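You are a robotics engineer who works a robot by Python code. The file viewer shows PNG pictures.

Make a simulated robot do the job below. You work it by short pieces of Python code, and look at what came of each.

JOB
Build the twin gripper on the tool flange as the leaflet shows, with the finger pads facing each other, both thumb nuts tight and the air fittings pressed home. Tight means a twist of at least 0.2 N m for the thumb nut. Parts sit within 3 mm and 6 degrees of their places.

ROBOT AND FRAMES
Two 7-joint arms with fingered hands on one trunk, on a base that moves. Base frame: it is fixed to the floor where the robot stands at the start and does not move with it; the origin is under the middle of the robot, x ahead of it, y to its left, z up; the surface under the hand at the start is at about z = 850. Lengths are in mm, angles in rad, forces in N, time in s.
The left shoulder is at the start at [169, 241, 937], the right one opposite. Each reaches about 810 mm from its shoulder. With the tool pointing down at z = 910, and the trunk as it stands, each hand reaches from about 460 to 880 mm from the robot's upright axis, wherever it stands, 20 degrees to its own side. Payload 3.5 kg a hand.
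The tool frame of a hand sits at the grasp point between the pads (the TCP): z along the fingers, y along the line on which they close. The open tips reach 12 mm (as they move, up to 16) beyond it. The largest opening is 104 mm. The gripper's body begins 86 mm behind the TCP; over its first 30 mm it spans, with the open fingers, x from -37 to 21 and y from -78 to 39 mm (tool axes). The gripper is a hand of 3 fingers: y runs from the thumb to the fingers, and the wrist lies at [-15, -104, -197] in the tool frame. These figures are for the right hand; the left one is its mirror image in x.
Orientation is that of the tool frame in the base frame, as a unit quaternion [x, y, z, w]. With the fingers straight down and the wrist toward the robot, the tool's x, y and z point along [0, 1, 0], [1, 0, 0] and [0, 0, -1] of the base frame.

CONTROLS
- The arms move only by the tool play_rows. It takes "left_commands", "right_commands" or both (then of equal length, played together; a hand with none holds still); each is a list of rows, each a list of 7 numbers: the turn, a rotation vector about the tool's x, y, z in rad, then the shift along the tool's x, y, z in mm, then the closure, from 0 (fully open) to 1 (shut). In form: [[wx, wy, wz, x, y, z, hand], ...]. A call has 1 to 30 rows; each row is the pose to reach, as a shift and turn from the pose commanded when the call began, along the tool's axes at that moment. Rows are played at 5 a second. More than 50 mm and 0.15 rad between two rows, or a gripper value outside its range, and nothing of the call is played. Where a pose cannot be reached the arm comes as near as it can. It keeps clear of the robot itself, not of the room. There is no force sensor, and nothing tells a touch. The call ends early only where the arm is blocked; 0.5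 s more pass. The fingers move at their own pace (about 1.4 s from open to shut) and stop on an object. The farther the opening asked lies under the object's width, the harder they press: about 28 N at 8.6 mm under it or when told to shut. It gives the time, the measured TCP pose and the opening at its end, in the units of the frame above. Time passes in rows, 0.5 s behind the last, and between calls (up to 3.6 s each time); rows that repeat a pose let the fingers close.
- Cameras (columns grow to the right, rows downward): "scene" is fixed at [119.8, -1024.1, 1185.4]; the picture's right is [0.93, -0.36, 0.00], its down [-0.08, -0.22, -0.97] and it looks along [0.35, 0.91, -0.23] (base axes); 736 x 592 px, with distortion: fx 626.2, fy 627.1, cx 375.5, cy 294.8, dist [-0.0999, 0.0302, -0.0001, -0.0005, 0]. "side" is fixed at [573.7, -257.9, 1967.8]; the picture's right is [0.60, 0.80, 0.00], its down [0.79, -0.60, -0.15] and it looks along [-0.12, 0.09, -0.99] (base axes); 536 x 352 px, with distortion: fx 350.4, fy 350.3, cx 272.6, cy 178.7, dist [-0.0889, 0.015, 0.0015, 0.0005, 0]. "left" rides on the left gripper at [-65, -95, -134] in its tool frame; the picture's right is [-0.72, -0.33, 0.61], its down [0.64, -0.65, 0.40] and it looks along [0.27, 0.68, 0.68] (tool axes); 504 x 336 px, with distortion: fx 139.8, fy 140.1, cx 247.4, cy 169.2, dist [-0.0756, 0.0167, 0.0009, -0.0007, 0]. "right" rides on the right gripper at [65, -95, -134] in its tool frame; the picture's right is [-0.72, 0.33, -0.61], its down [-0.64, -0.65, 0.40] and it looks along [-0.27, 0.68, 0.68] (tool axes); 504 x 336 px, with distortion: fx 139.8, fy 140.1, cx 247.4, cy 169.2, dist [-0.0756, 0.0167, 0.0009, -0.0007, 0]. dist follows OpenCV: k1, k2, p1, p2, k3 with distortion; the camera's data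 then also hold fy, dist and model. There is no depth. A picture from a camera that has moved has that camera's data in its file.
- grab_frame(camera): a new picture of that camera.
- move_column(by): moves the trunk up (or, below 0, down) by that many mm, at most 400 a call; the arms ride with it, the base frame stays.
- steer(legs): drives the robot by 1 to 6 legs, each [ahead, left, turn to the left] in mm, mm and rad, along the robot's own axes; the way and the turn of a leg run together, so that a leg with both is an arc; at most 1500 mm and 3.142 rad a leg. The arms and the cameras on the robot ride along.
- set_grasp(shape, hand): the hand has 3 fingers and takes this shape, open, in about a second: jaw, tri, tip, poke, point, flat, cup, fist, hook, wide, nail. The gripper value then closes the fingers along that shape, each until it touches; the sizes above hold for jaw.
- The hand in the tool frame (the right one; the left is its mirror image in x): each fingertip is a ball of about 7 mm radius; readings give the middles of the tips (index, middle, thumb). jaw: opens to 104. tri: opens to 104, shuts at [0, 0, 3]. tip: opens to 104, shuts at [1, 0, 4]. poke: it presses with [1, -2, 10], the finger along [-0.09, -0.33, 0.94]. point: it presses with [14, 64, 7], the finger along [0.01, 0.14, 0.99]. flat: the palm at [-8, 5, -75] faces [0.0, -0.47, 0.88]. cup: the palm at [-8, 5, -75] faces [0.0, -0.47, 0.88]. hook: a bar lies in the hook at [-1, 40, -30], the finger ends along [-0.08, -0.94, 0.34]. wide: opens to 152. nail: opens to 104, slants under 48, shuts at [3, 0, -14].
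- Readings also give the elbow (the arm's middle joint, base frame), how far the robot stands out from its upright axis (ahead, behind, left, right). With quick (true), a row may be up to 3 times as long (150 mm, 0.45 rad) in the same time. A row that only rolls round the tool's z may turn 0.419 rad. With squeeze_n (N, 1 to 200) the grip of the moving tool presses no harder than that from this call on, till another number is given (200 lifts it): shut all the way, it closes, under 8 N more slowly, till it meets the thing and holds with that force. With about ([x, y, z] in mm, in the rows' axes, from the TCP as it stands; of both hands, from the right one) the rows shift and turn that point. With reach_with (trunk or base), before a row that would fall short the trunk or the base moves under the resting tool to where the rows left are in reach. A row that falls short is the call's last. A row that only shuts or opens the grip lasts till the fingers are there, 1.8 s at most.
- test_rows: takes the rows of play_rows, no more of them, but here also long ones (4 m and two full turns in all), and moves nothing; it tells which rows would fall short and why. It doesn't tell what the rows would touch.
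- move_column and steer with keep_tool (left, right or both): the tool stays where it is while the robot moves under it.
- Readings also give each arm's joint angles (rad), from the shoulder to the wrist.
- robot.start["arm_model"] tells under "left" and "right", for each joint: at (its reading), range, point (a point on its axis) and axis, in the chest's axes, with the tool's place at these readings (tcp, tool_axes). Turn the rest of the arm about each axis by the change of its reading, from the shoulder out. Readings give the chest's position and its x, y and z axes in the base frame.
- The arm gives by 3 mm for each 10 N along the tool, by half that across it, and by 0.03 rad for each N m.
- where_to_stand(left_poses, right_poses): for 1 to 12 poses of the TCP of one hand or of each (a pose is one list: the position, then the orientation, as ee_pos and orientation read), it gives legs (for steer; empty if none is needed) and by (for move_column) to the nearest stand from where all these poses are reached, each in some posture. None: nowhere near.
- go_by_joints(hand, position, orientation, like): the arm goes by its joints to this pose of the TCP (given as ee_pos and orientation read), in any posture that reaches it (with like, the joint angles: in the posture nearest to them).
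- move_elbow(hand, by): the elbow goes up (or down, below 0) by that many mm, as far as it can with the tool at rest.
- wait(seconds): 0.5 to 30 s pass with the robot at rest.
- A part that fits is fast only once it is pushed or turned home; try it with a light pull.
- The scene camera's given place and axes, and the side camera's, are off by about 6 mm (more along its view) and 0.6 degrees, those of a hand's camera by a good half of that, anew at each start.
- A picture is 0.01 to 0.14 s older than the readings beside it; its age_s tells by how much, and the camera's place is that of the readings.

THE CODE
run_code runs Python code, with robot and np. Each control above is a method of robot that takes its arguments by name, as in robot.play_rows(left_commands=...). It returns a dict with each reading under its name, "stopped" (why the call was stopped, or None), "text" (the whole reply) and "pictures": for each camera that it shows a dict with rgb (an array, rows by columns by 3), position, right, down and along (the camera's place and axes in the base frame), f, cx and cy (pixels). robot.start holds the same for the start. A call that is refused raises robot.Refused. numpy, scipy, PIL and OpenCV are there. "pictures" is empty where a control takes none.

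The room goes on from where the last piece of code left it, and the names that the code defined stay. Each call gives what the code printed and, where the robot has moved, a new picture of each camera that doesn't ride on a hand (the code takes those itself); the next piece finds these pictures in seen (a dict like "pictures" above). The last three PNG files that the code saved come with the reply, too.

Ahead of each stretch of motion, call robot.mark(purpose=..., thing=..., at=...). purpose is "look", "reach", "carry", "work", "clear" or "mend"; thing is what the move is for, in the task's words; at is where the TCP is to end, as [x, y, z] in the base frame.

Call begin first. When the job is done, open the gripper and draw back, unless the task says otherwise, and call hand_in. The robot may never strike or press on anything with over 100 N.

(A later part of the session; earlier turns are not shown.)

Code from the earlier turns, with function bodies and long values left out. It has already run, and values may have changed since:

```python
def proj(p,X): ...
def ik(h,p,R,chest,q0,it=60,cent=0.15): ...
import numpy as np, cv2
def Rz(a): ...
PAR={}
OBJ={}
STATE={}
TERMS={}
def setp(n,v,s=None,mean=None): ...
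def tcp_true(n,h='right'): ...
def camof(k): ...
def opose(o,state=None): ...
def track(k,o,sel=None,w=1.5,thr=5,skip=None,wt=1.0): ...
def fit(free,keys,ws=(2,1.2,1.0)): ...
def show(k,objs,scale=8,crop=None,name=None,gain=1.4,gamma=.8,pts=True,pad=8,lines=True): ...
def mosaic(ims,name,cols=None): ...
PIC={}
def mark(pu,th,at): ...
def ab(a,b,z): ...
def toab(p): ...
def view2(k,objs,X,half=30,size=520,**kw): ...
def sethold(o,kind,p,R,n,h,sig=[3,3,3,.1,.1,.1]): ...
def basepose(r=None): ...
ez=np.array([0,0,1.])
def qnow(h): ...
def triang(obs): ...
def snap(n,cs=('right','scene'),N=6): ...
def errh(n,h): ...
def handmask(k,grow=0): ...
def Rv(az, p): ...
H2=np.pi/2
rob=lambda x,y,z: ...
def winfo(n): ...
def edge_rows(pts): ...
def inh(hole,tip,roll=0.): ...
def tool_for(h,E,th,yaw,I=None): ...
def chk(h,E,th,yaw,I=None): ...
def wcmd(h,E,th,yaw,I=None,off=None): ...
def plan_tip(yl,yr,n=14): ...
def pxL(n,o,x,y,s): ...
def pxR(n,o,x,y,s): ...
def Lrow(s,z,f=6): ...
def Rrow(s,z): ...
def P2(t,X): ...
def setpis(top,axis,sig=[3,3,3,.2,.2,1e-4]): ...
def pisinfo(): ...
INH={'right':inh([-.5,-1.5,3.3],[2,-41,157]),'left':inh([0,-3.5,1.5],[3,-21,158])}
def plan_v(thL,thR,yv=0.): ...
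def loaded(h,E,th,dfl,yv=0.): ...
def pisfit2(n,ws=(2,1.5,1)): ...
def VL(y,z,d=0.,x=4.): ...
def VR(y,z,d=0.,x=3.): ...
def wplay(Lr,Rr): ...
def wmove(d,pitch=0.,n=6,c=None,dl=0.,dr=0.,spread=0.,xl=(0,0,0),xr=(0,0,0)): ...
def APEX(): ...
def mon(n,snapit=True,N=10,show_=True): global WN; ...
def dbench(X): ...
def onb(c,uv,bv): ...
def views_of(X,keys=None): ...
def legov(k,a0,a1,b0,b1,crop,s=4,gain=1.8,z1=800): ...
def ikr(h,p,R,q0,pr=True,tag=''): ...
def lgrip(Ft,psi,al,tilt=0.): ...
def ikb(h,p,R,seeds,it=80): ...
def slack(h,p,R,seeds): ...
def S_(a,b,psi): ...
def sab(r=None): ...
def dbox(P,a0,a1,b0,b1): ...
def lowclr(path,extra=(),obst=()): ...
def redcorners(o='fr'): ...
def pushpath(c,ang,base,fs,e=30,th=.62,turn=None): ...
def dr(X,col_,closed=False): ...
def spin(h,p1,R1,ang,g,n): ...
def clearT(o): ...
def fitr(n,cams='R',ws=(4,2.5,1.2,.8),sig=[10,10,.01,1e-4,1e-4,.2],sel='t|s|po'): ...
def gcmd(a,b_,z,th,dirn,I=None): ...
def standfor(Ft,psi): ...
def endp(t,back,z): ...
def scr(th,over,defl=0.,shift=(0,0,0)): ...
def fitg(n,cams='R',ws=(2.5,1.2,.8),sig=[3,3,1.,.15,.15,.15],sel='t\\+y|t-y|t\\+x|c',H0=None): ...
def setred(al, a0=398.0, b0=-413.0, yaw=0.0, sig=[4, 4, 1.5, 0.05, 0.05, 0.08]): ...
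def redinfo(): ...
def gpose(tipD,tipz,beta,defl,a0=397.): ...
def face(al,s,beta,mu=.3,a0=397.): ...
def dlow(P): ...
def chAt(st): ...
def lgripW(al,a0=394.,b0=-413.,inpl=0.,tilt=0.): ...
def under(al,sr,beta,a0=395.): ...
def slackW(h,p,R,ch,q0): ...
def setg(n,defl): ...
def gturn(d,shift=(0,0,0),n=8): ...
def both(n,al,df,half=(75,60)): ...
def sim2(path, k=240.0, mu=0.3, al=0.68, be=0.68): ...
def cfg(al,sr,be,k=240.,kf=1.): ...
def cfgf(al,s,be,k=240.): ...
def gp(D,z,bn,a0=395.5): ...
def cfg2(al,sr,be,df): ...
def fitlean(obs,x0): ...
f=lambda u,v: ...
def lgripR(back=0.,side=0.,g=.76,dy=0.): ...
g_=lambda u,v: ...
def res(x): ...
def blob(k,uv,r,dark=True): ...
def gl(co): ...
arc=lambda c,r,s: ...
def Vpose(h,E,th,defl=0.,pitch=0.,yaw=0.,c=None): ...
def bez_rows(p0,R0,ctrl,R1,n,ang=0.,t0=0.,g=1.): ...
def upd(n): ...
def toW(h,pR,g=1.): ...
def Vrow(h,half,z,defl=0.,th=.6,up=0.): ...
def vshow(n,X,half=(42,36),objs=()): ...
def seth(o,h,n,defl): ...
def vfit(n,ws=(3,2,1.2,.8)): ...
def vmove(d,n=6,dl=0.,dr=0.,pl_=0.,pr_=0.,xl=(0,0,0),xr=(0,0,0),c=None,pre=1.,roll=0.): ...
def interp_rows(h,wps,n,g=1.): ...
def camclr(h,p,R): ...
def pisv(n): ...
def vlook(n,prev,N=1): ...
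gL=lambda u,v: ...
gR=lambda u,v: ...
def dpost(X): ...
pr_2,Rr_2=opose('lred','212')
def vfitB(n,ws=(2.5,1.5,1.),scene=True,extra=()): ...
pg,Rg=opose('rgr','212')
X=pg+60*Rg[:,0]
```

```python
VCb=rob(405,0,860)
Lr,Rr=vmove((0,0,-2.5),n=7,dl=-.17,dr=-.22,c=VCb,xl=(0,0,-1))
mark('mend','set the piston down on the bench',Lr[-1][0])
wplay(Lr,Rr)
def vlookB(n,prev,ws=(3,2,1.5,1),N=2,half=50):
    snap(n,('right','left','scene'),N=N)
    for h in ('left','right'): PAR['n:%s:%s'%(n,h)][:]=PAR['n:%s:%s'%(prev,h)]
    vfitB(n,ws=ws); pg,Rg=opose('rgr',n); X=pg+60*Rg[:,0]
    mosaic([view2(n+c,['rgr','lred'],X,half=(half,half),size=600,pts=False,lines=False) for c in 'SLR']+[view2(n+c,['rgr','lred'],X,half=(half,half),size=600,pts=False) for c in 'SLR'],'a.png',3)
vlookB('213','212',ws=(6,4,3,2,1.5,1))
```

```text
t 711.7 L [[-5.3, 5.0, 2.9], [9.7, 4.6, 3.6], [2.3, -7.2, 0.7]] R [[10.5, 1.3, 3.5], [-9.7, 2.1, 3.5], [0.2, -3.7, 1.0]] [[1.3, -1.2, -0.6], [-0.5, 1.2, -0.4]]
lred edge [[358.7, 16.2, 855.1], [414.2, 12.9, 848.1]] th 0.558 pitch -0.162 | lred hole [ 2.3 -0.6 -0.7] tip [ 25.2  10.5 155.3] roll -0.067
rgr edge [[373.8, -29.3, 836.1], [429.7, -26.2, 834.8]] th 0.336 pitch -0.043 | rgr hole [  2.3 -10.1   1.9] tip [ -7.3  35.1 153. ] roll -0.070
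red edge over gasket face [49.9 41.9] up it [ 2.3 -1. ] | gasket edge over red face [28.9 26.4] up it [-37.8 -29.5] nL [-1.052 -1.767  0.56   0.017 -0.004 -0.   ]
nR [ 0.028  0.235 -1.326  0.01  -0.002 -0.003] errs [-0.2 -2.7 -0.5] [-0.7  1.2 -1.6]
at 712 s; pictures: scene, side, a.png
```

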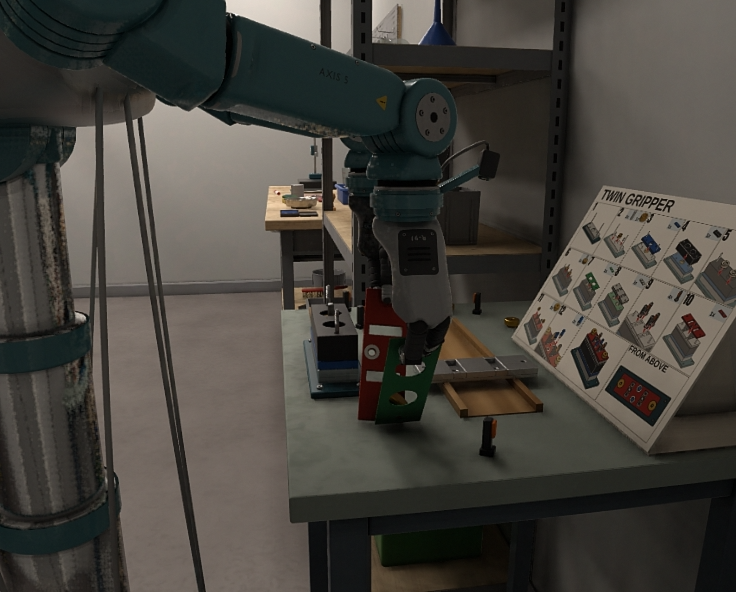

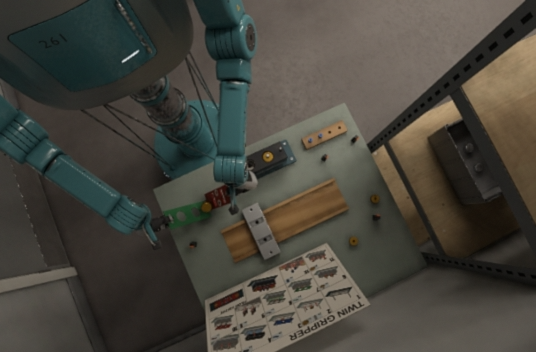

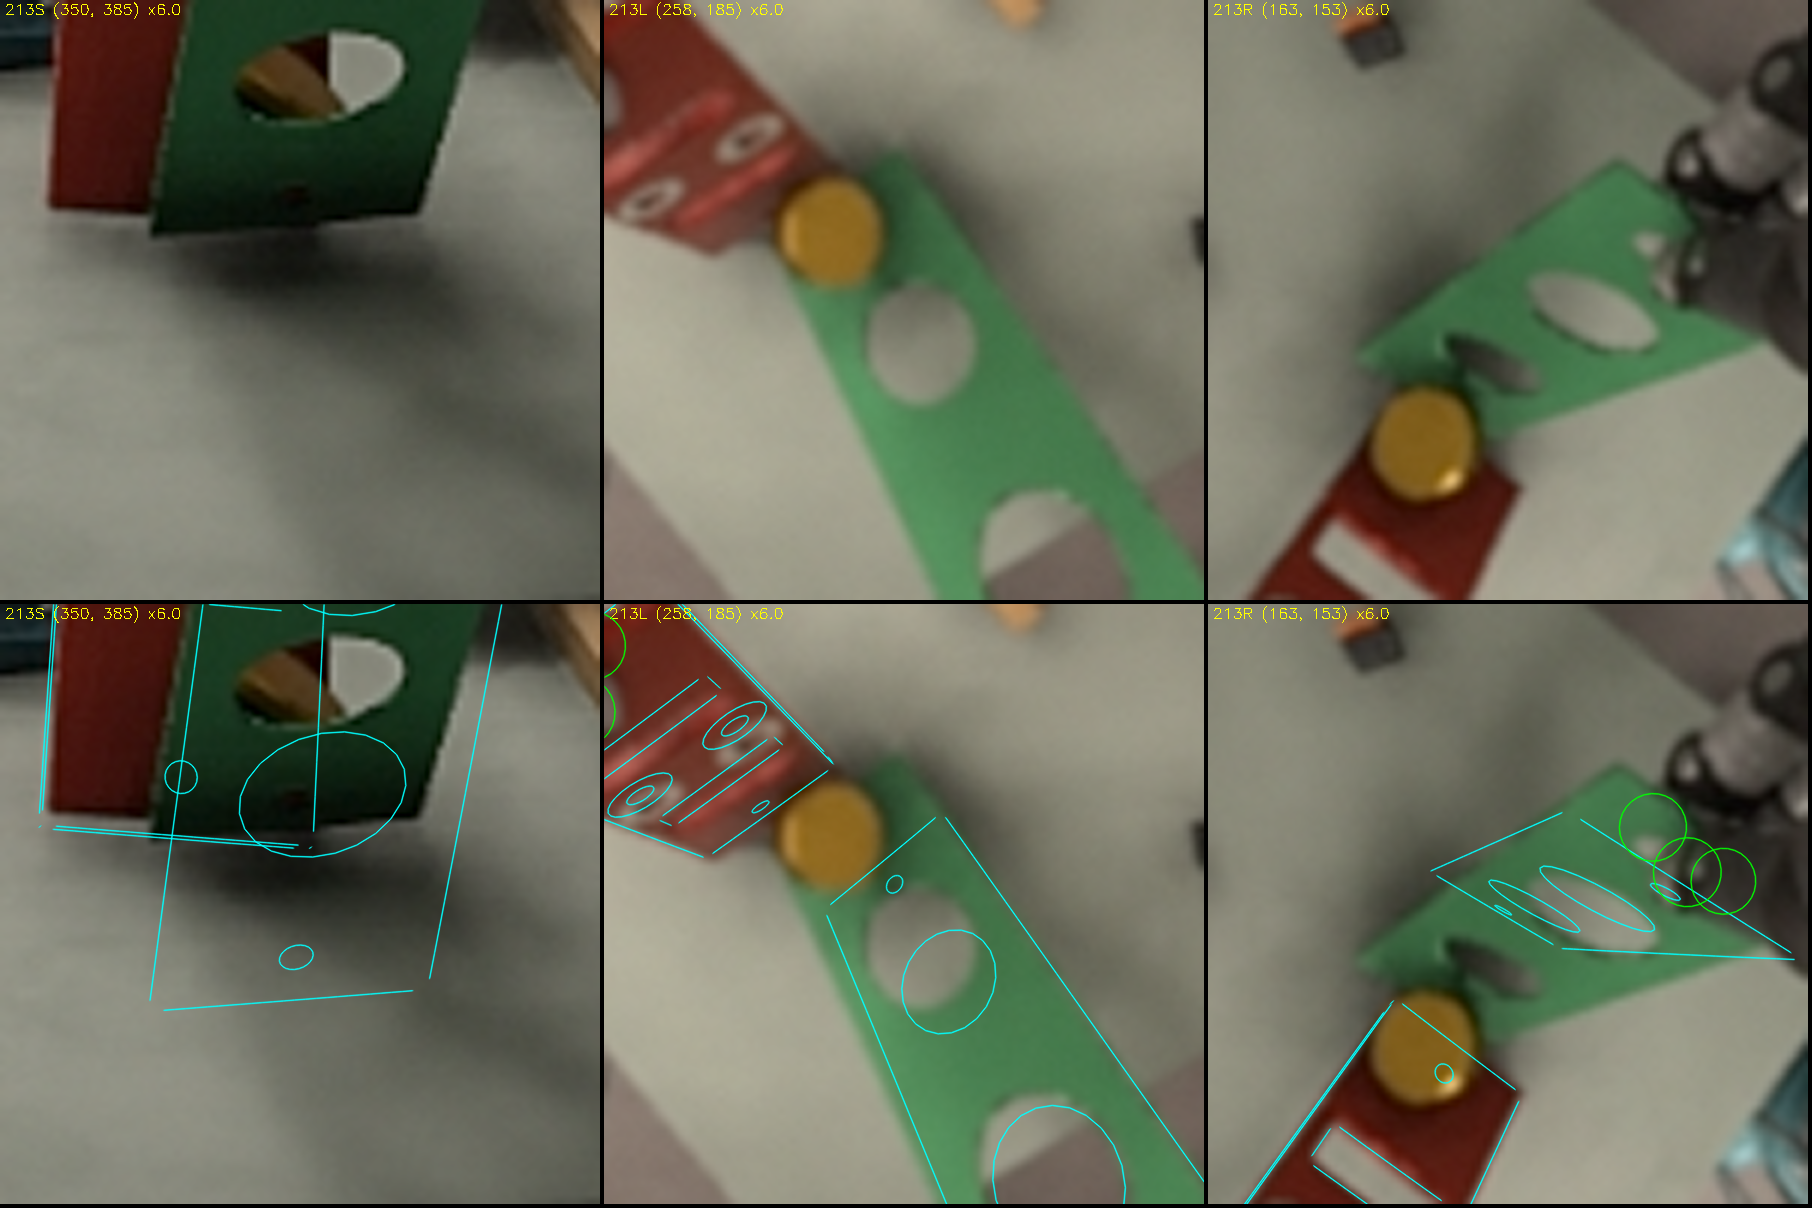

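```python
def setV(o,n,E,th,pitch=0.,yaw=0.):
    h=OBJ[o]['held']; s=1 if h=='left' else -1; b,Z=basepose(STATE[n]['r'])
    ax=np.array([np.tan(pitch)*np.cos(th),-s*np.sin(th),-np.cos(th)]); ax/=np.linalg.norm(ax); nr=np.array([0,-s*np.cos(th),np.sin(th)]); R=Z@Rz(yaw)@np.stack([ax,np.cross(nr,ax),nr],1)
    sethold(o,OBJ[o]['kind'],b+Z@np.array(E,float)-85*R[:,0],R,n,h)
for h in ('left','right'): PAR['n:213:'+h][:]=PAR['n:212:'+h]
setV('rgr','213',(410,3,857),.6,.03); setV('lred','213',(387,6,861),.62,-.17,-.1)
vfitB('213',ws=(5,4,3,2,1.5,1)); pisv('213')
def vpic(n,half=50,X=None,objs=('rgr','lred')):
    if X is None: pg,Rg=opose('rgr',n); X=pg+60*Rg[:,0]
    mosaic([view2(n+c,[],X,half=(half,half),size=600,pts=False,lines=False) for c in 'SLR']+[view2(n+c,list(objs),X,half=(half,half),size=600,pts=False) for c in 'SLR'],'a.png',3)
vpic('213')
```

```text
lred edge [[360.0, 14.6, 859.7], [415.3, 7.1, 855.3]] th 0.564 pitch -0.164 | lred hole [ 0.9 -5.8 -0.9] tip [ 23.2   6.1 155. ] roll 0.023
rgr edge [[378.4, 4.8, 857.3], [434.4, 4.4, 856.9]] th 0.616 pitch -0.003 | rgr hole [ 1.  -3.7 -2.1] tip [ -4.2  -3.4 155.8] roll -0.029
red edge over gasket face [9.3 1.1] up it [-3.8 -2.9] | gasket edge over red face [5.7 1.7] up it [-4.7  2.5] nL [-0.58  -0.775  2.651  0.008  0.004 -0.001]
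nR [ 0.473  0.693  0.728  0.003  0.002 -0.003] errs [ 0.3 -1.7  1.6] [-0.3  1.7  0.4]
piston from edge middle [ 7.5  0.2 28.7] groove pitch 0.054 apex z 857
at 712 s; pictures: a.png
```

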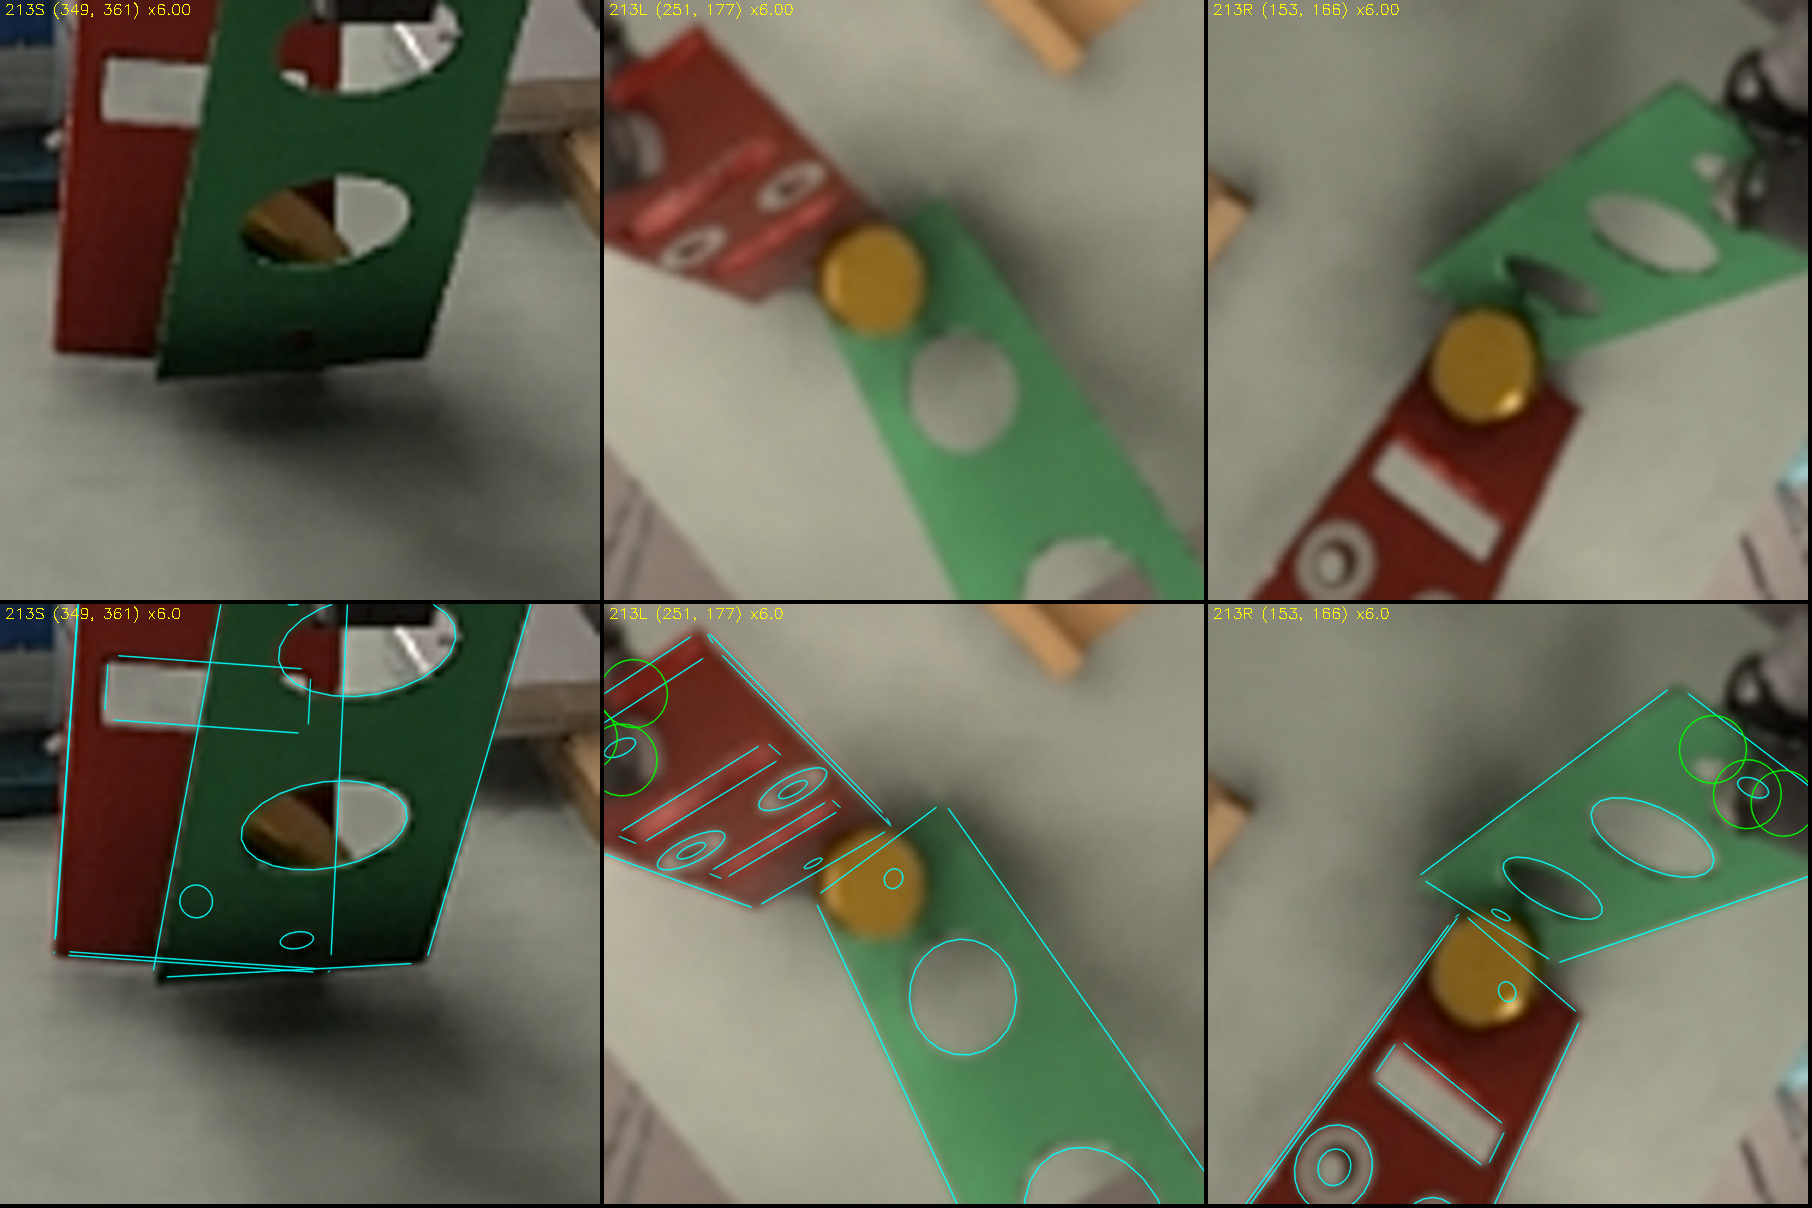

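```python
Lr,Rr=vmove((0,0,0),n=12,dl=-.08,dr=-.10,c=VCb,xl=(14,9,0),xr=(3,-11,-1.5))
wplay(Lr,Rr)
snap('214',('right','left','scene'),N=2)
for h in ('left','right'): PAR['n:214:'+h][:]=PAR['n:213:'+h]
setV('rgr','214',(409,-6,856),.6,0); setV('lred','214',(398,20,857),.56,-.17,-.1)
vfitB('214',ws=(6,5,4,3,2,1.5,1)); vpic('214')
```

```text
t 714.6 L [[-5.3, 5.0, 2.9], [9.7, 4.6, 3.6], [1.9, -5.7, 0.4]] R [[8.6, 1.4, 4.5], [-9.3, 3.4, 3.9], [-0.7, -4.3, 0.7]] [[1.2, -0.4, -0.8], [-1.4, 1.0, 1.3]]
lred edge [[365.4, 24.5, 860.6], [420.2, 14.1, 855.2]] th 0.579 pitch -0.219 | lred hole [ 2.1 -4.5  0.2] tip [ 31.5  -6.4 155.4] roll 0.062
rgr edge [[381.5, -2.5, 858.0], [437.5, -2.5, 858.7]] th 0.658 pitch 0.013 | rgr hole [ 0.8 -2.8 -1.3] tip [ -2.6 -23.9 155.2] roll -0.049
red edge over gasket face [23.1 11.2] up it [-14.3 -12.8] | gasket edge over red face [19.1 13.9] up it [-13.7  -2.9] nL [-0.546 -0.979  2.25   0.005  0.004  0.002]
nR [-0.503  0.356 -0.685  0.009 -0.004 -0.003] errs [-0.3 -1.2  1.5] [-2.2  0.9  0.2]
at 715 s; pictures: scene, side, a.png
```

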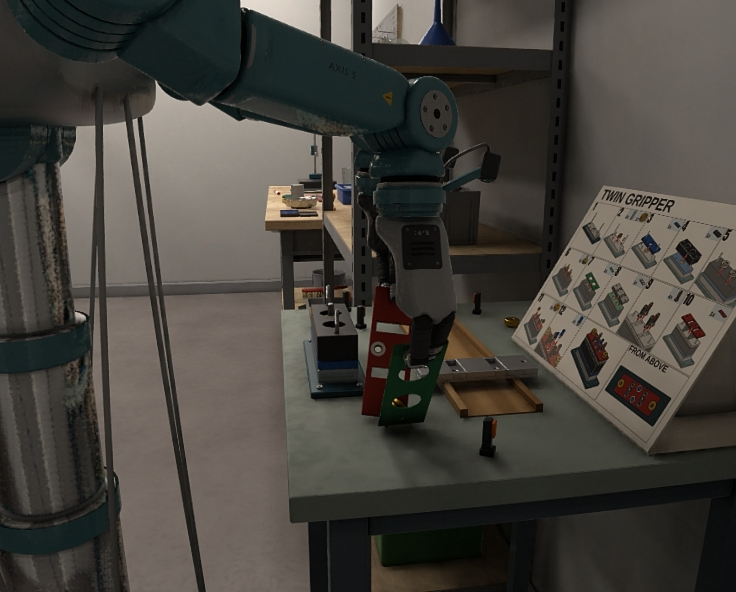

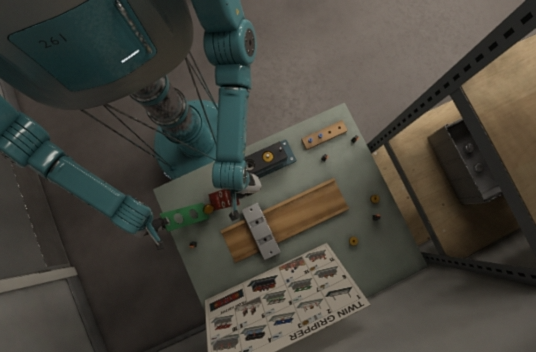

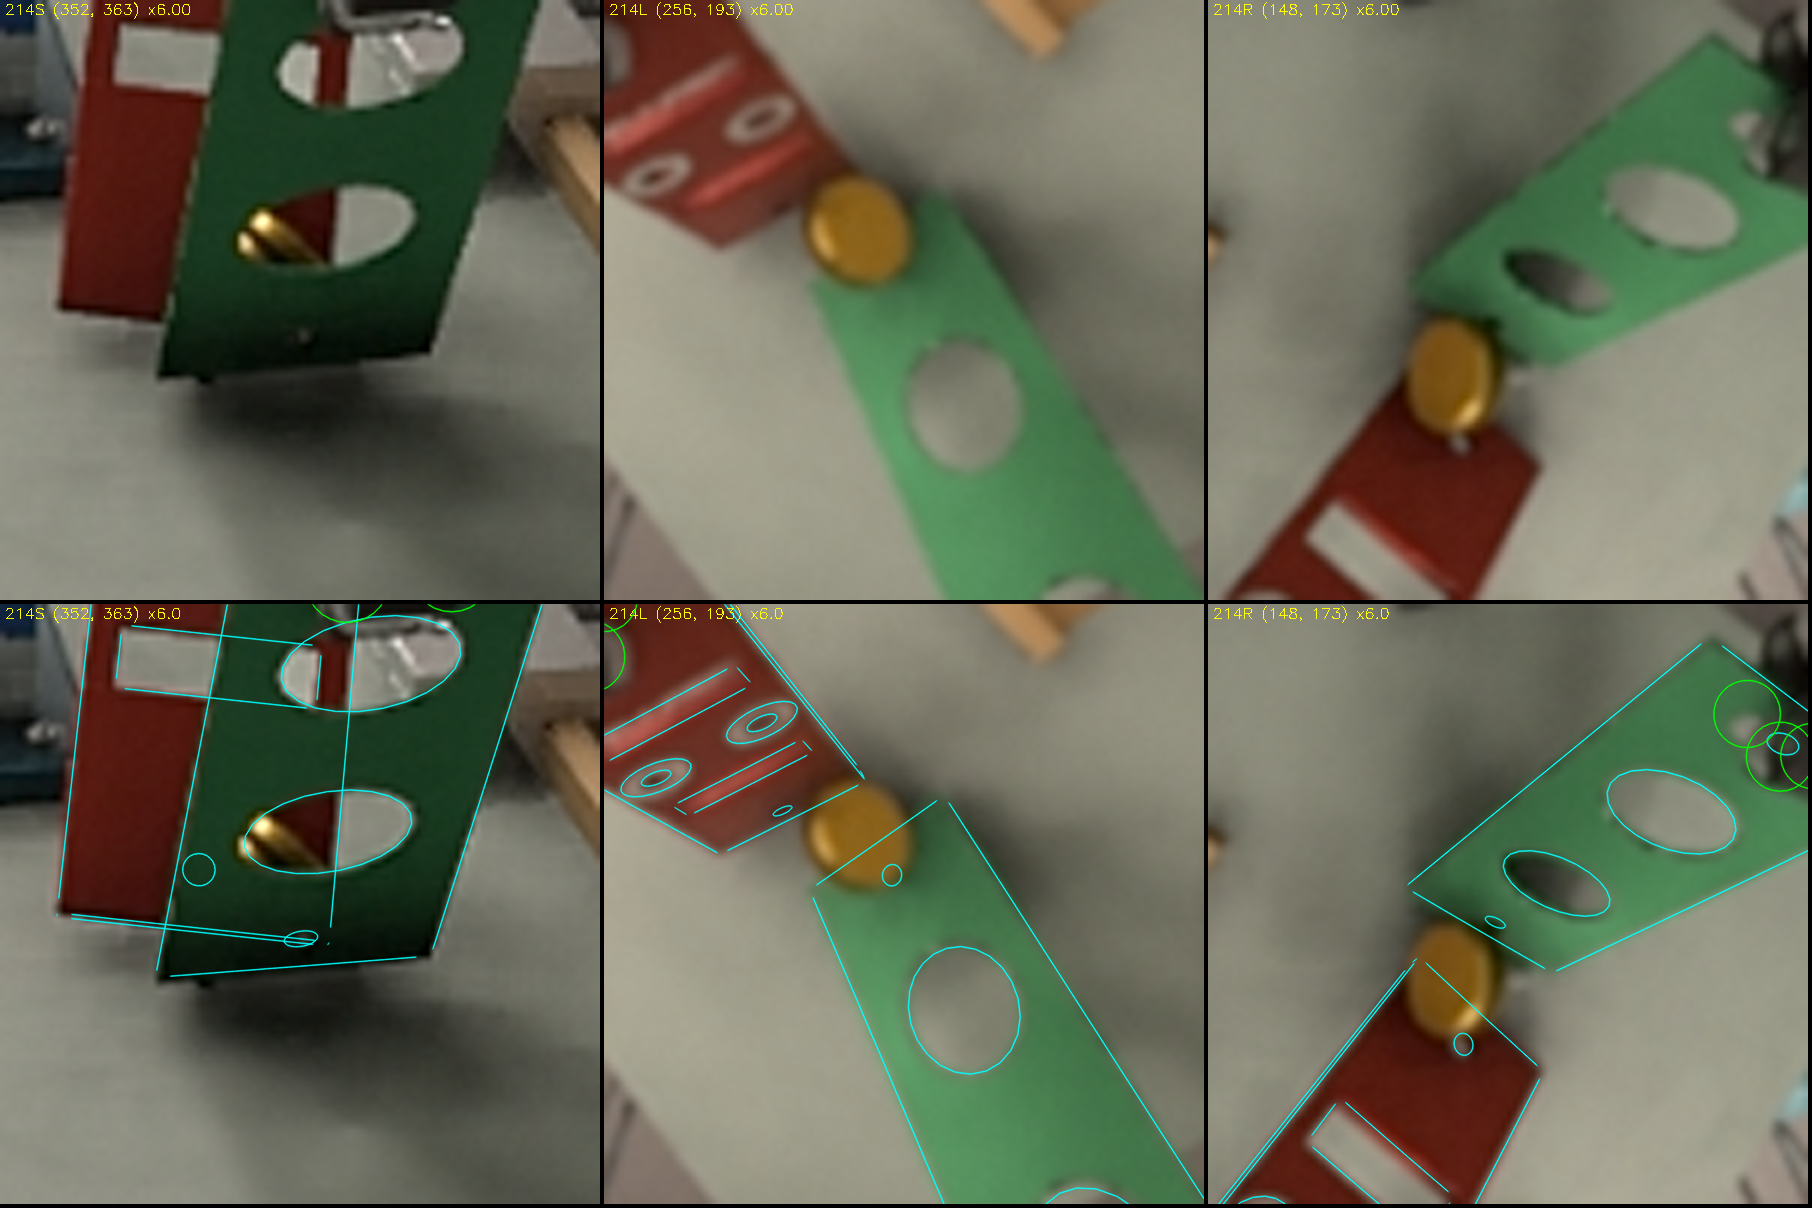

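```python
Lr,Rr=vmove((0,0,0),n=9,dl=-.05,dr=-.03,c=VCb,xl=(0,7,1),xr=(0,-9,-1))
wplay(Lr,Rr)
snap('215',('right','left','scene'),N=2)
for h in ('left','right'): PAR['n:215:'+h][:]=PAR['n:214:'+h]
setV('rgr','215',(409,-13,857),.65,0); setV('lred','215',(396,26,858),.58,-.2,-.15)
vfitB('215',ws=(6,5,4,3,2,1.5,1)); vpic('215')
```

```text
t 716.5 L [[-5.3, 5.0, 2.9], [9.7, 4.6, 3.6], [1.9, -5.7, 0.4]] R [[8.6, 1.4, 4.5], [-8.6, 2.2, 4.3], [-0.7, -4.3, 0.7]] [[0.8, -2.1, -1.1], [-0.0, 1.6, 0.9]]
lred edge [[365.0, 36.3, 859.7], [419.4, 31.6, 847.1]] th 0.458 pitch -0.268 | lred hole [ -6.6 -12.9   3.1] tip [ 32.6  -3.4 155.9] roll -0.076
rgr edge [[381.4, -10.9, 857.2], [437.4, -9.6, 858.6]] th 0.656 pitch 0.007 | rgr hole [ 1.3 -3.8 -2.6] tip [ -3.9 -29.4 153.2] roll -0.074
red edge over gasket face [39.5 26.2] up it [-26.7 -34.1] | gasket edge over red face [41.7 42.4] up it [-18.6  -3.4] nL [0.319 0.056 2.308 0.001 0.007 0.002]
nR [-0.813  0.095 -1.568  0.009 -0.003 -0.004] errs [-0.5 -1.6  1.6] [-1.7  2.  -0.7]
at 717 s; pictures: scene, side, a.png
```

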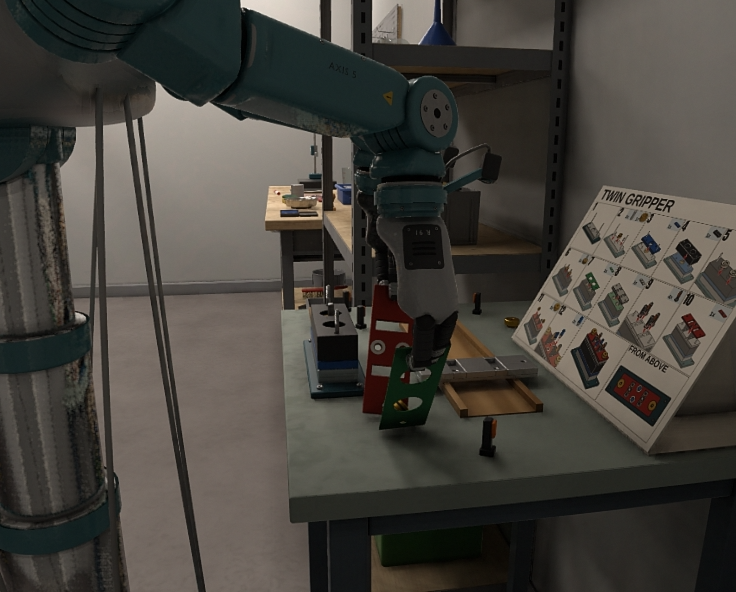

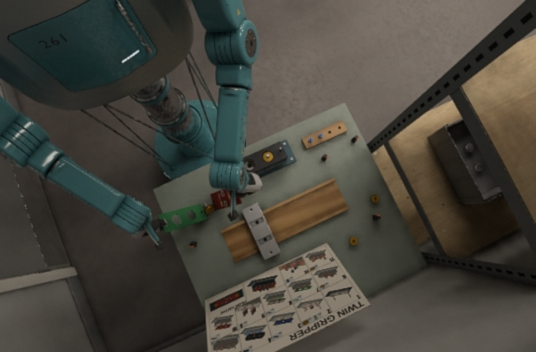

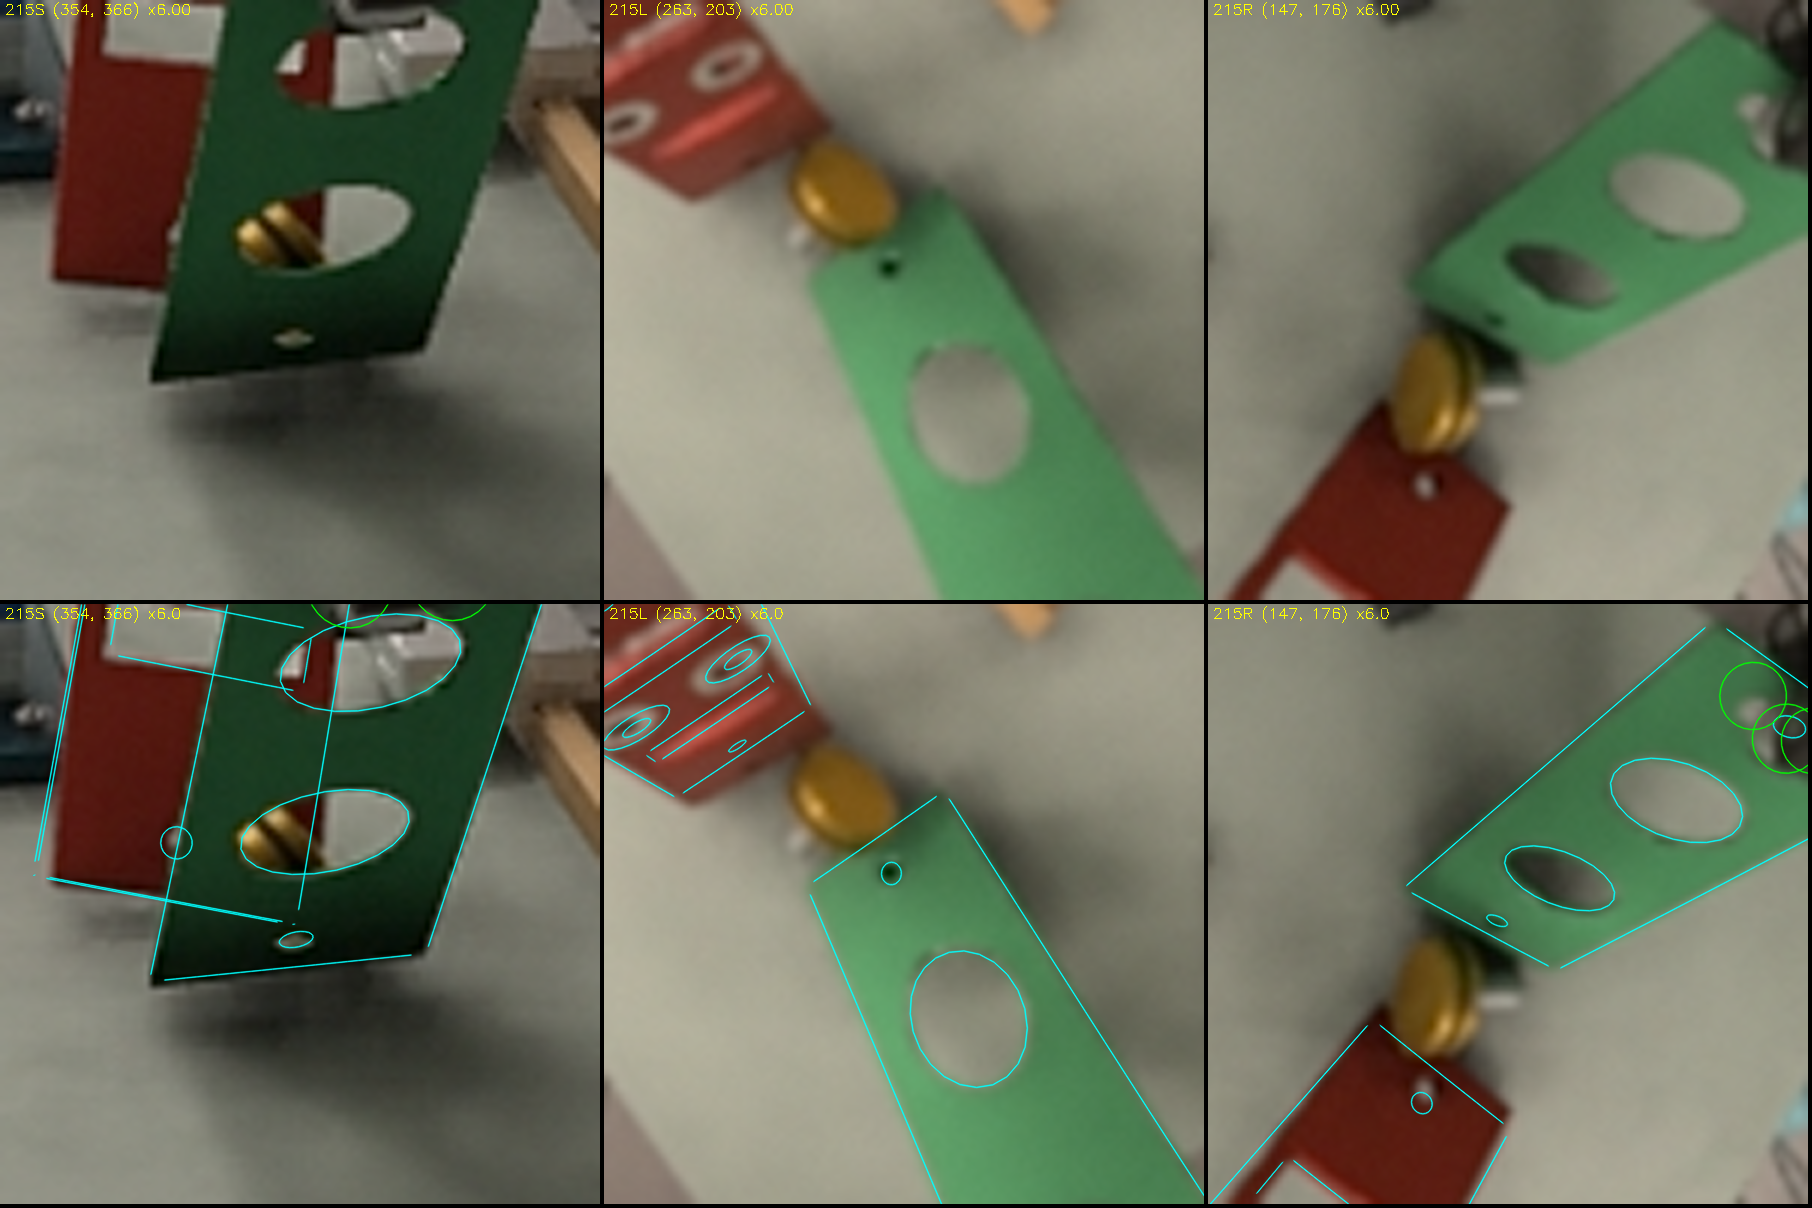

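```python
setV('lred','215',(393,27,859),.58,-.16,-.1); vfitB('215',ws=(3,2,1.5,1))
X=triang([('215L',(263+(845-604)/6,203+193/6)),('215R',(147+(1438-1208)/6,176+393/6))]); Xt=triang([('215L',(263+(797-604)/6,203+240/6)),('215R',(147+(1515-1208)/6,176+396/6))])
print('disc',toab(X).round(1),'rod tip',toab(Xt).round(1))
axp=(Xt-X); axp[2]=0; axp=axp/np.linalg.norm(axp)*np.cos(.46)-ez*np.sin(.46); setpis(X+27.4*axp,axp)
vpic('215',half=30,X=X,objs=('fp','lred'))
```

```text
lred edge [[367.7, 30.5, 860.5], [422.6, 20.8, 856.0]] th 0.580 pitch -0.197 | lred hole [ 1.8 -4.4  0.3] tip [ 29.3 -12.9 155.6] roll 0.072
rgr edge [[381.4, -11.0, 857.3], [437.4, -9.6, 858.7]] th 0.657 pitch 0.007 | rgr hole [ 1.2 -3.7 -2.6] tip [ -3.9 -29.4 153.2] roll -0.074
red edge over gasket face [35.3 22.9] up it [-22.7 -20.7] | gasket edge over red face [31.  25.1] up it [-22.8 -11.7] nL [-0.306  0.393  1.93  -0.003  0.003  0.003]
nR [-0.784 -0.004 -1.428  0.01  -0.002 -0.005] errs [-1.1 -1.3  1.2] [-1.7  1.9 -0.6]
disc [ 477.3 -290.2  871.2] rod tip [ 453.5 -296.8  862. ]
at 717 s; pictures: a.png
```

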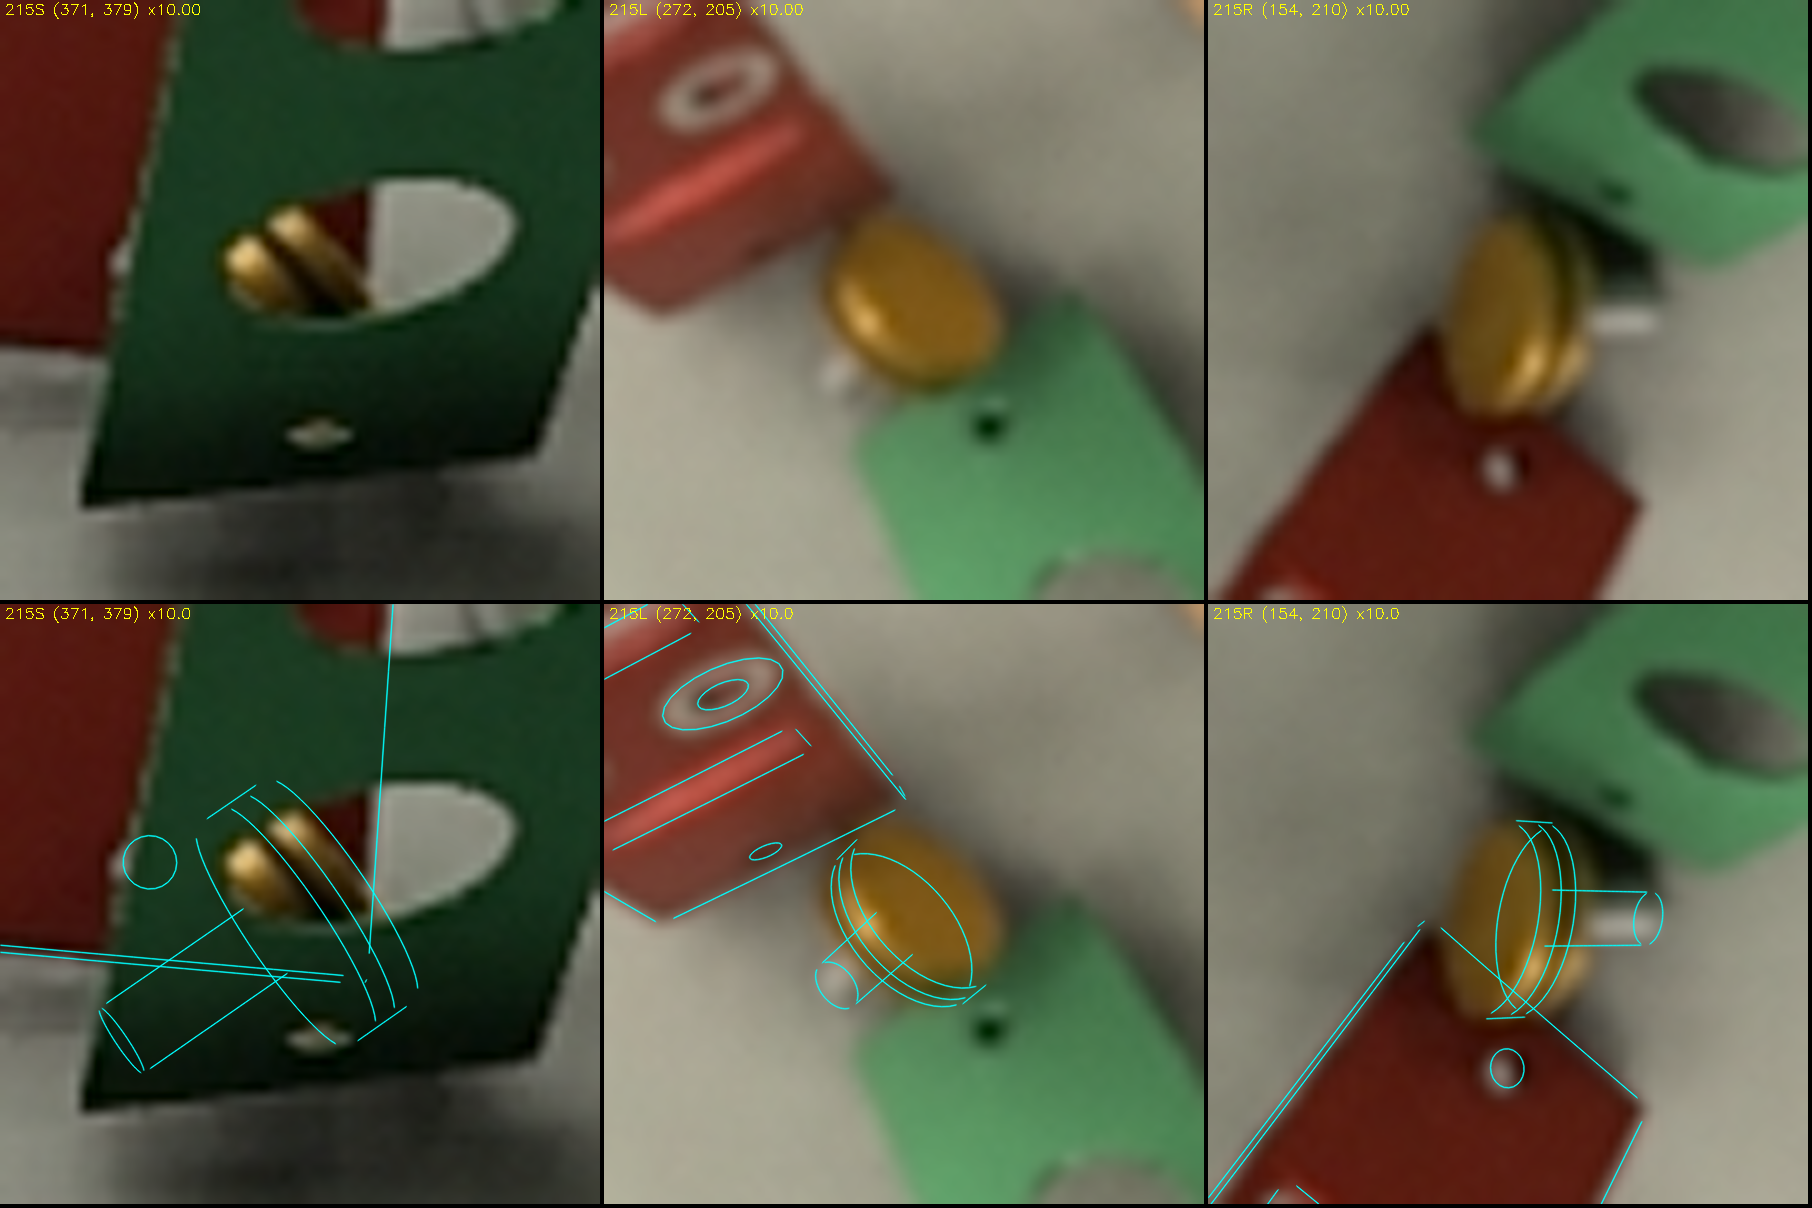

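```python
def chrel(r):
    b,Z=basepose(r); return (Z.T@(np.array(r['chest position'],float)-b),Z.T@np.array(r['chest axes']).T)
CHZ={}
for n_,s_ in STATE.items():
    try: c=chrel(s_['r']); CHZ[int(round(c[0][2]/10)*10)]=c
    except Exception as e: pass
print({k:(v[0].round(0).tolist(),round(float(np.arcsin(-v[1][2,0])),2)) for k,v in sorted(CHZ.items())})
def chS(st,z):
    k=min(CHZ,key=lambda k:abs(k-z)); c=CHZ[k]; x,y,hd=S_(*st); return (np.array([x,y,0])+Rz(hd)@(c[0]+[0,0,z-c[0][2]]),Rz(hd)@c[1])
qL0=qnow('left')
for st in [(65,-298,0),(100,-200,0),(110,-130,0),(100,-250,.3)]:
    for z in (1243,1307):
        c_=chS(st,z); out=[]
        for nm,p,R in [('grey',ab(610,-95,882),Rv(-H2,.4)),('d45',ab(558,10,880),Rv(-.8,.8)),('d25',ab(545,30,880),Rv(-.45,.85)),('a',ab(537,-250,880),Rv(0,.85))]:
            q,e,m,pts=ik('left',p,R,c_,[.6,.4,-.8,1.7,.6,-1.3,2.3],60); out.append((nm,round(e),q.round(1).tolist(),round(float(m.min()),2)))
        print(st,z); [print('   ',o) for o in out]
```

```text
{900: ([171.0, 0.0, 905.0], 0.49), 910: ([175.0, 1.0, 907.0], 0.49), 950: ([147.0, 5.0, 946.0], 0.43), 1030: ([113.0, -4.0, 1029.0], 0.32), 1190: ([48.0, 0.0, 1195.0], 0.14), 1200: ([45.0, -0.0, 1201.0], 0.13), 1210: ([44.0, 0.0, 1206.0], 0.13), 1240: ([37.0, -2.0, 1236.0], 0.1), 1250: ([37.0, 1.0, 1247.0], 0.1), 1270: ([30.0, -4.0, 1272.0], 0.08), 1280: ([27.0, 1.0, 1275.0], 0.08), 1310: ([25.0, 2.0, 1307.0], 0.06), 1430: ([8.0, -2.0, 1434.0], 0.02), 1550: ([3.0, -3.0, 1548.0], 0.0), 1560: ([1.0, 3.0, 1560.0], 0.0), 1650: ([-2.0, -2.0, 1653.0], -0.0)}
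(65, -298, 0) 1243
    ('grey', 0, [1.0, 0.7, -1.0, 1.1, 1.6, -1.3, 1.8], 0.7)
    ('d45', 0, [0.5, 0.6, -0.3, 1.7, 0.8, -1.8, 2.7], 0.2)
    ('d25', 0, [0.7, -0.3, 0.7, 1.8, -0.5, -2.0, 1.9], 0.04)
    ('a', 163, [0.4, -0.4, -0.1, 1.6, -0.6, -1.9, 3.0], 0.0)
(65, -298, 0) 1307
    ('grey', 0, [0.9, 0.5, -0.9, 0.8, 1.5, -1.3, 1.6], 0.72)
    ('d45', 0, [0.4, 0.3, 0.0, 1.5, 0.3, -1.8, 2.3], 0.22)
    ('d25', 0, [0.5, -0.2, 0.5, 1.6, -0.3, -1.8, 2.2], 0.18)
    ('a', 179, [0.4, -0.4, -0.0, 1.4, -0.6, -1.7, 3.0], 0.0)
(100, -200, 0) 1243
    ('grey', 0, [0.9, 0.6, -1.0, 1.4, 1.4, -1.3, 2.1], 0.75)
    ('d45', 46, [0.4, 0.1, -0.0, 1.9, 0.2, -2.0, 2.5], 0.0)
    ('d25', 28, [0.4, -0.4, 0.3, 2.0, -0.4, -2.0, 2.2], 0.0)
    ('a', 304, [0.3, -0.4, -0.3, 1.5, -0.7, -1.9, 3.0], 0.0)
(100, -200, 0) 1307
    ('grey', 0, [0.8, 0.5, -0.9, 1.2, 1.3, -1.2, 1.9], 0.79)
    ('d45', 0, [0.3, -0.1, 0.1, 1.7, 0.0, -1.9, 2.3], 0.14)
    ('d25', 0, [0.3, -0.3, 0.2, 1.8, -0.3, -1.9, 2.4], 0.13)
    ('a', 320, [0.3, -0.4, -0.1, 1.4, -0.7, -1.7, 3.0], 0.0)
(110, -130, 0) 1243
    ('grey', 0, [0.9, 0.4, -0.9, 1.5, 1.2, -1.3, 2.3], 0.69)
    ('d45', 39, [0.3, -0.2, -0.0, 2.0, -0.2, -2.0, 2.3], 0.0)
    ('d25', 32, [0.3, -0.4, 0.1, 2.0, -0.4, -2.0, 2.5], 0.0)
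    ('a', 411, [0.4, -0.4, -0.3, 1.4, -0.7, -2.0, 3.0], 0.0)
(110, -130, 0) 1307
    ('grey', 0, [0.8, 0.3, -0.9, 1.2, 1.2, -1.2, 2.1], 0.73)
    ('d45', 0, [0.2, -0.2, -0.1, 1.8, -0.1, -1.9, 2.4], 0.15)
    ('d25', 0, [0.2, -0.3, 0.0, 1.8, -0.3, -1.9, 2.6], 0.09)
    ('a', 424, [0.4, -0.4, -0.2, 1.2, -0.7, -1.7, 3.0], 0.0)
(100, -250, 0.3) 1243
    ('grey', 0, [1.2, 0.2, -1.2, 0.9, 1.5, -1.3, 1.8], 0.62)
    ('d45', 0, [0.7, 0.2, -0.5, 1.6, 0.5, -1.9, 2.6], 0.11)
    ('d25', 6, [0.5, -0.3, 0.0, 1.7, -0.2, -2.0, 2.4], 0.0)
    ('a', 308, [0.4, -0.4, -0.4, 1.4, -0.5, -1.9, 3.0], 0.0)
(100, -250, 0.3) 1307
    ('grey', 0, [1.1, -0.1, -1.0, 0.2, 1.4, -1.3, 1.4], 0.17)
    ('d45', 0, [0.5, 0.0, -0.3, 1.4, 0.2, -1.7, 2.4], 0.27)
    ('d25', 0, [0.5, -0.2, -0.0, 1.5, -0.1, -1.8, 2.5], 0.2)
    ('a', 316, [0.3, -0.4, -0.3, 1.2, -0.5, -1.7, 3.0], 0.0)
at 717 s; pictures: none, as the robot has not moved
```

```python
cands=[]
for n_,s_ in STATE.items():
    if n_+'S' not in PIC or 'grip' not in s_: continue
    for h in ('right','left'):
        try: p,R=tcp_true(n_,h)
        except Exception: continue
        cam=camof(n_+'S'); d=p-cam['position']; dist=np.linalg.norm(d); uv=proj(cam,p)[0]
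        t=np.array(s_['r'][h+'_fingertips']).reshape(-1,3)
        if abs(R[:,0]@d/dist)>.85 and 0<uv[0]<736 and 100<uv[1]<560 and dist<1000: cands.append((n_,h,round(dist),round(abs(R[:,0]@d/dist),2),round(s_['grip'].get(h,0),2),t[0].tolist(),t[2].tolist()))
for c_ in cands: print(c_)
```

```text
('88', 'left', 932, np.float64(0.96), 1.0, [-10.5, 17.0, 3.9], [-0.3, -21.9, 2.6])
('89', 'left', 938, np.float64(0.95), 1.0, [-9.8, 17.8, 3.9], [-0.3, -22.1, 3.8])
('90', 'left', 940, np.float64(0.95), 1.0, [-9.8, 17.8, 3.9], [-0.3, -22.1, 3.8])
('91', 'left', 932, np.float64(0.96), 0.55, [-9.0, 30.6, 3.7], [0.0, -32.4, 2.9])
('92', 'left', 918, np.float64(0.98), 0.4, [-5.9, 38.0, 3.5], [0.2, -39.5, 3.0])
('100', 'left', 916, np.float64(0.97), 1.0, [-6.3, 31.5, 3.3], [0.0, -33.9, 2.4])
('101', 'left', 917, np.float64(0.96), 1.0, [-6.3, 31.5, 3.3], [0.0, -33.9, 2.4])
('102', 'left', 923, np.float64(0.96), 1.0, [-6.3, 31.5, 3.3], [0.0, -33.9, 2.4])
('103', 'left', 936, np.float64(0.94), 1.0, [-6.3, 31.2, 4.6], [0.0, -33.9, 2.4])
('104', 'left', 940, np.float64(0.94), 1.0, [-6.3, 31.2, 4.6], [0.0, -33.9, 2.4])
('105', 'right', 913, np.float64(0.98), 1.0, [8.9, 31.7, 4.3], [0.2, -33.8, 2.8])
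('106', 'right', 914, np.float64(0.98), 1.0, [8.9, 31.7, 4.3], [-0.1, -32.5, 3.4])
('107', 'right', 915, np.float64(0.99), 1.0, [8.9, 31.7, 4.3], [-0.1, -32.5, 3.4])
('108', 'right', 918, np.float64(0.98), 1.0, [8.9, 31.7, 4.3], [-0.4, -33.7, 2.6])
('109', 'right', 933, np.float64(0.98), 1.0, [8.9, 31.7, 4.3], [-0.4, -33.7, 2.6])
('117', 'right', 902, np.float64(0.96), 1.0, [3.0, 18.4, -14.3], [1.8, -22.5, -14.8])
('118', 'right', 900, np.float64(0.95), 1.0, [3.0, 18.4, -14.3], [1.8, -22.5, -14.8])
('119', 'right', 901, np.float64(0.95), 1.0, [3.0, 18.4, -14.3], [1.8, -22.5, -14.8])
('120', 'right', 901, np.float64(0.95), 0.6, [1.7, 30.5, -13.3], [0.6, -30.7, -14.7])
('144', 'right', 984, np.float64(0.9), 0, [1.0, 57.6, 3.7], [-0.4, -58.4, 1.4])
('145', 'right', 993, np.float64(0.89), 0.78, [0.0, 18.2, 3.7], [0.3, -21.4, 3.2])
('146', 'right', 993, np.float64(0.89), 0.78, [0.0, 18.2, 3.7], [0.3, -21.4, 3.2])
('147', 'right', 980, np.float64(0.9), 0.78, [0.0, 18.2, 3.7], [0.3, -21.4, 3.2])
('154', 'right', 802, np.float64(0.89), 0.52, [9.4, 33.7, 4.0], [0.6, -34.3, 2.6])
('156', 'right', 757, np.float64(0.88), 0.33, [7.7, 42.5, 4.1], [-0.3, -42.5, 3.5])
at 717 s; pictures: none, as the robot has not moved
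```

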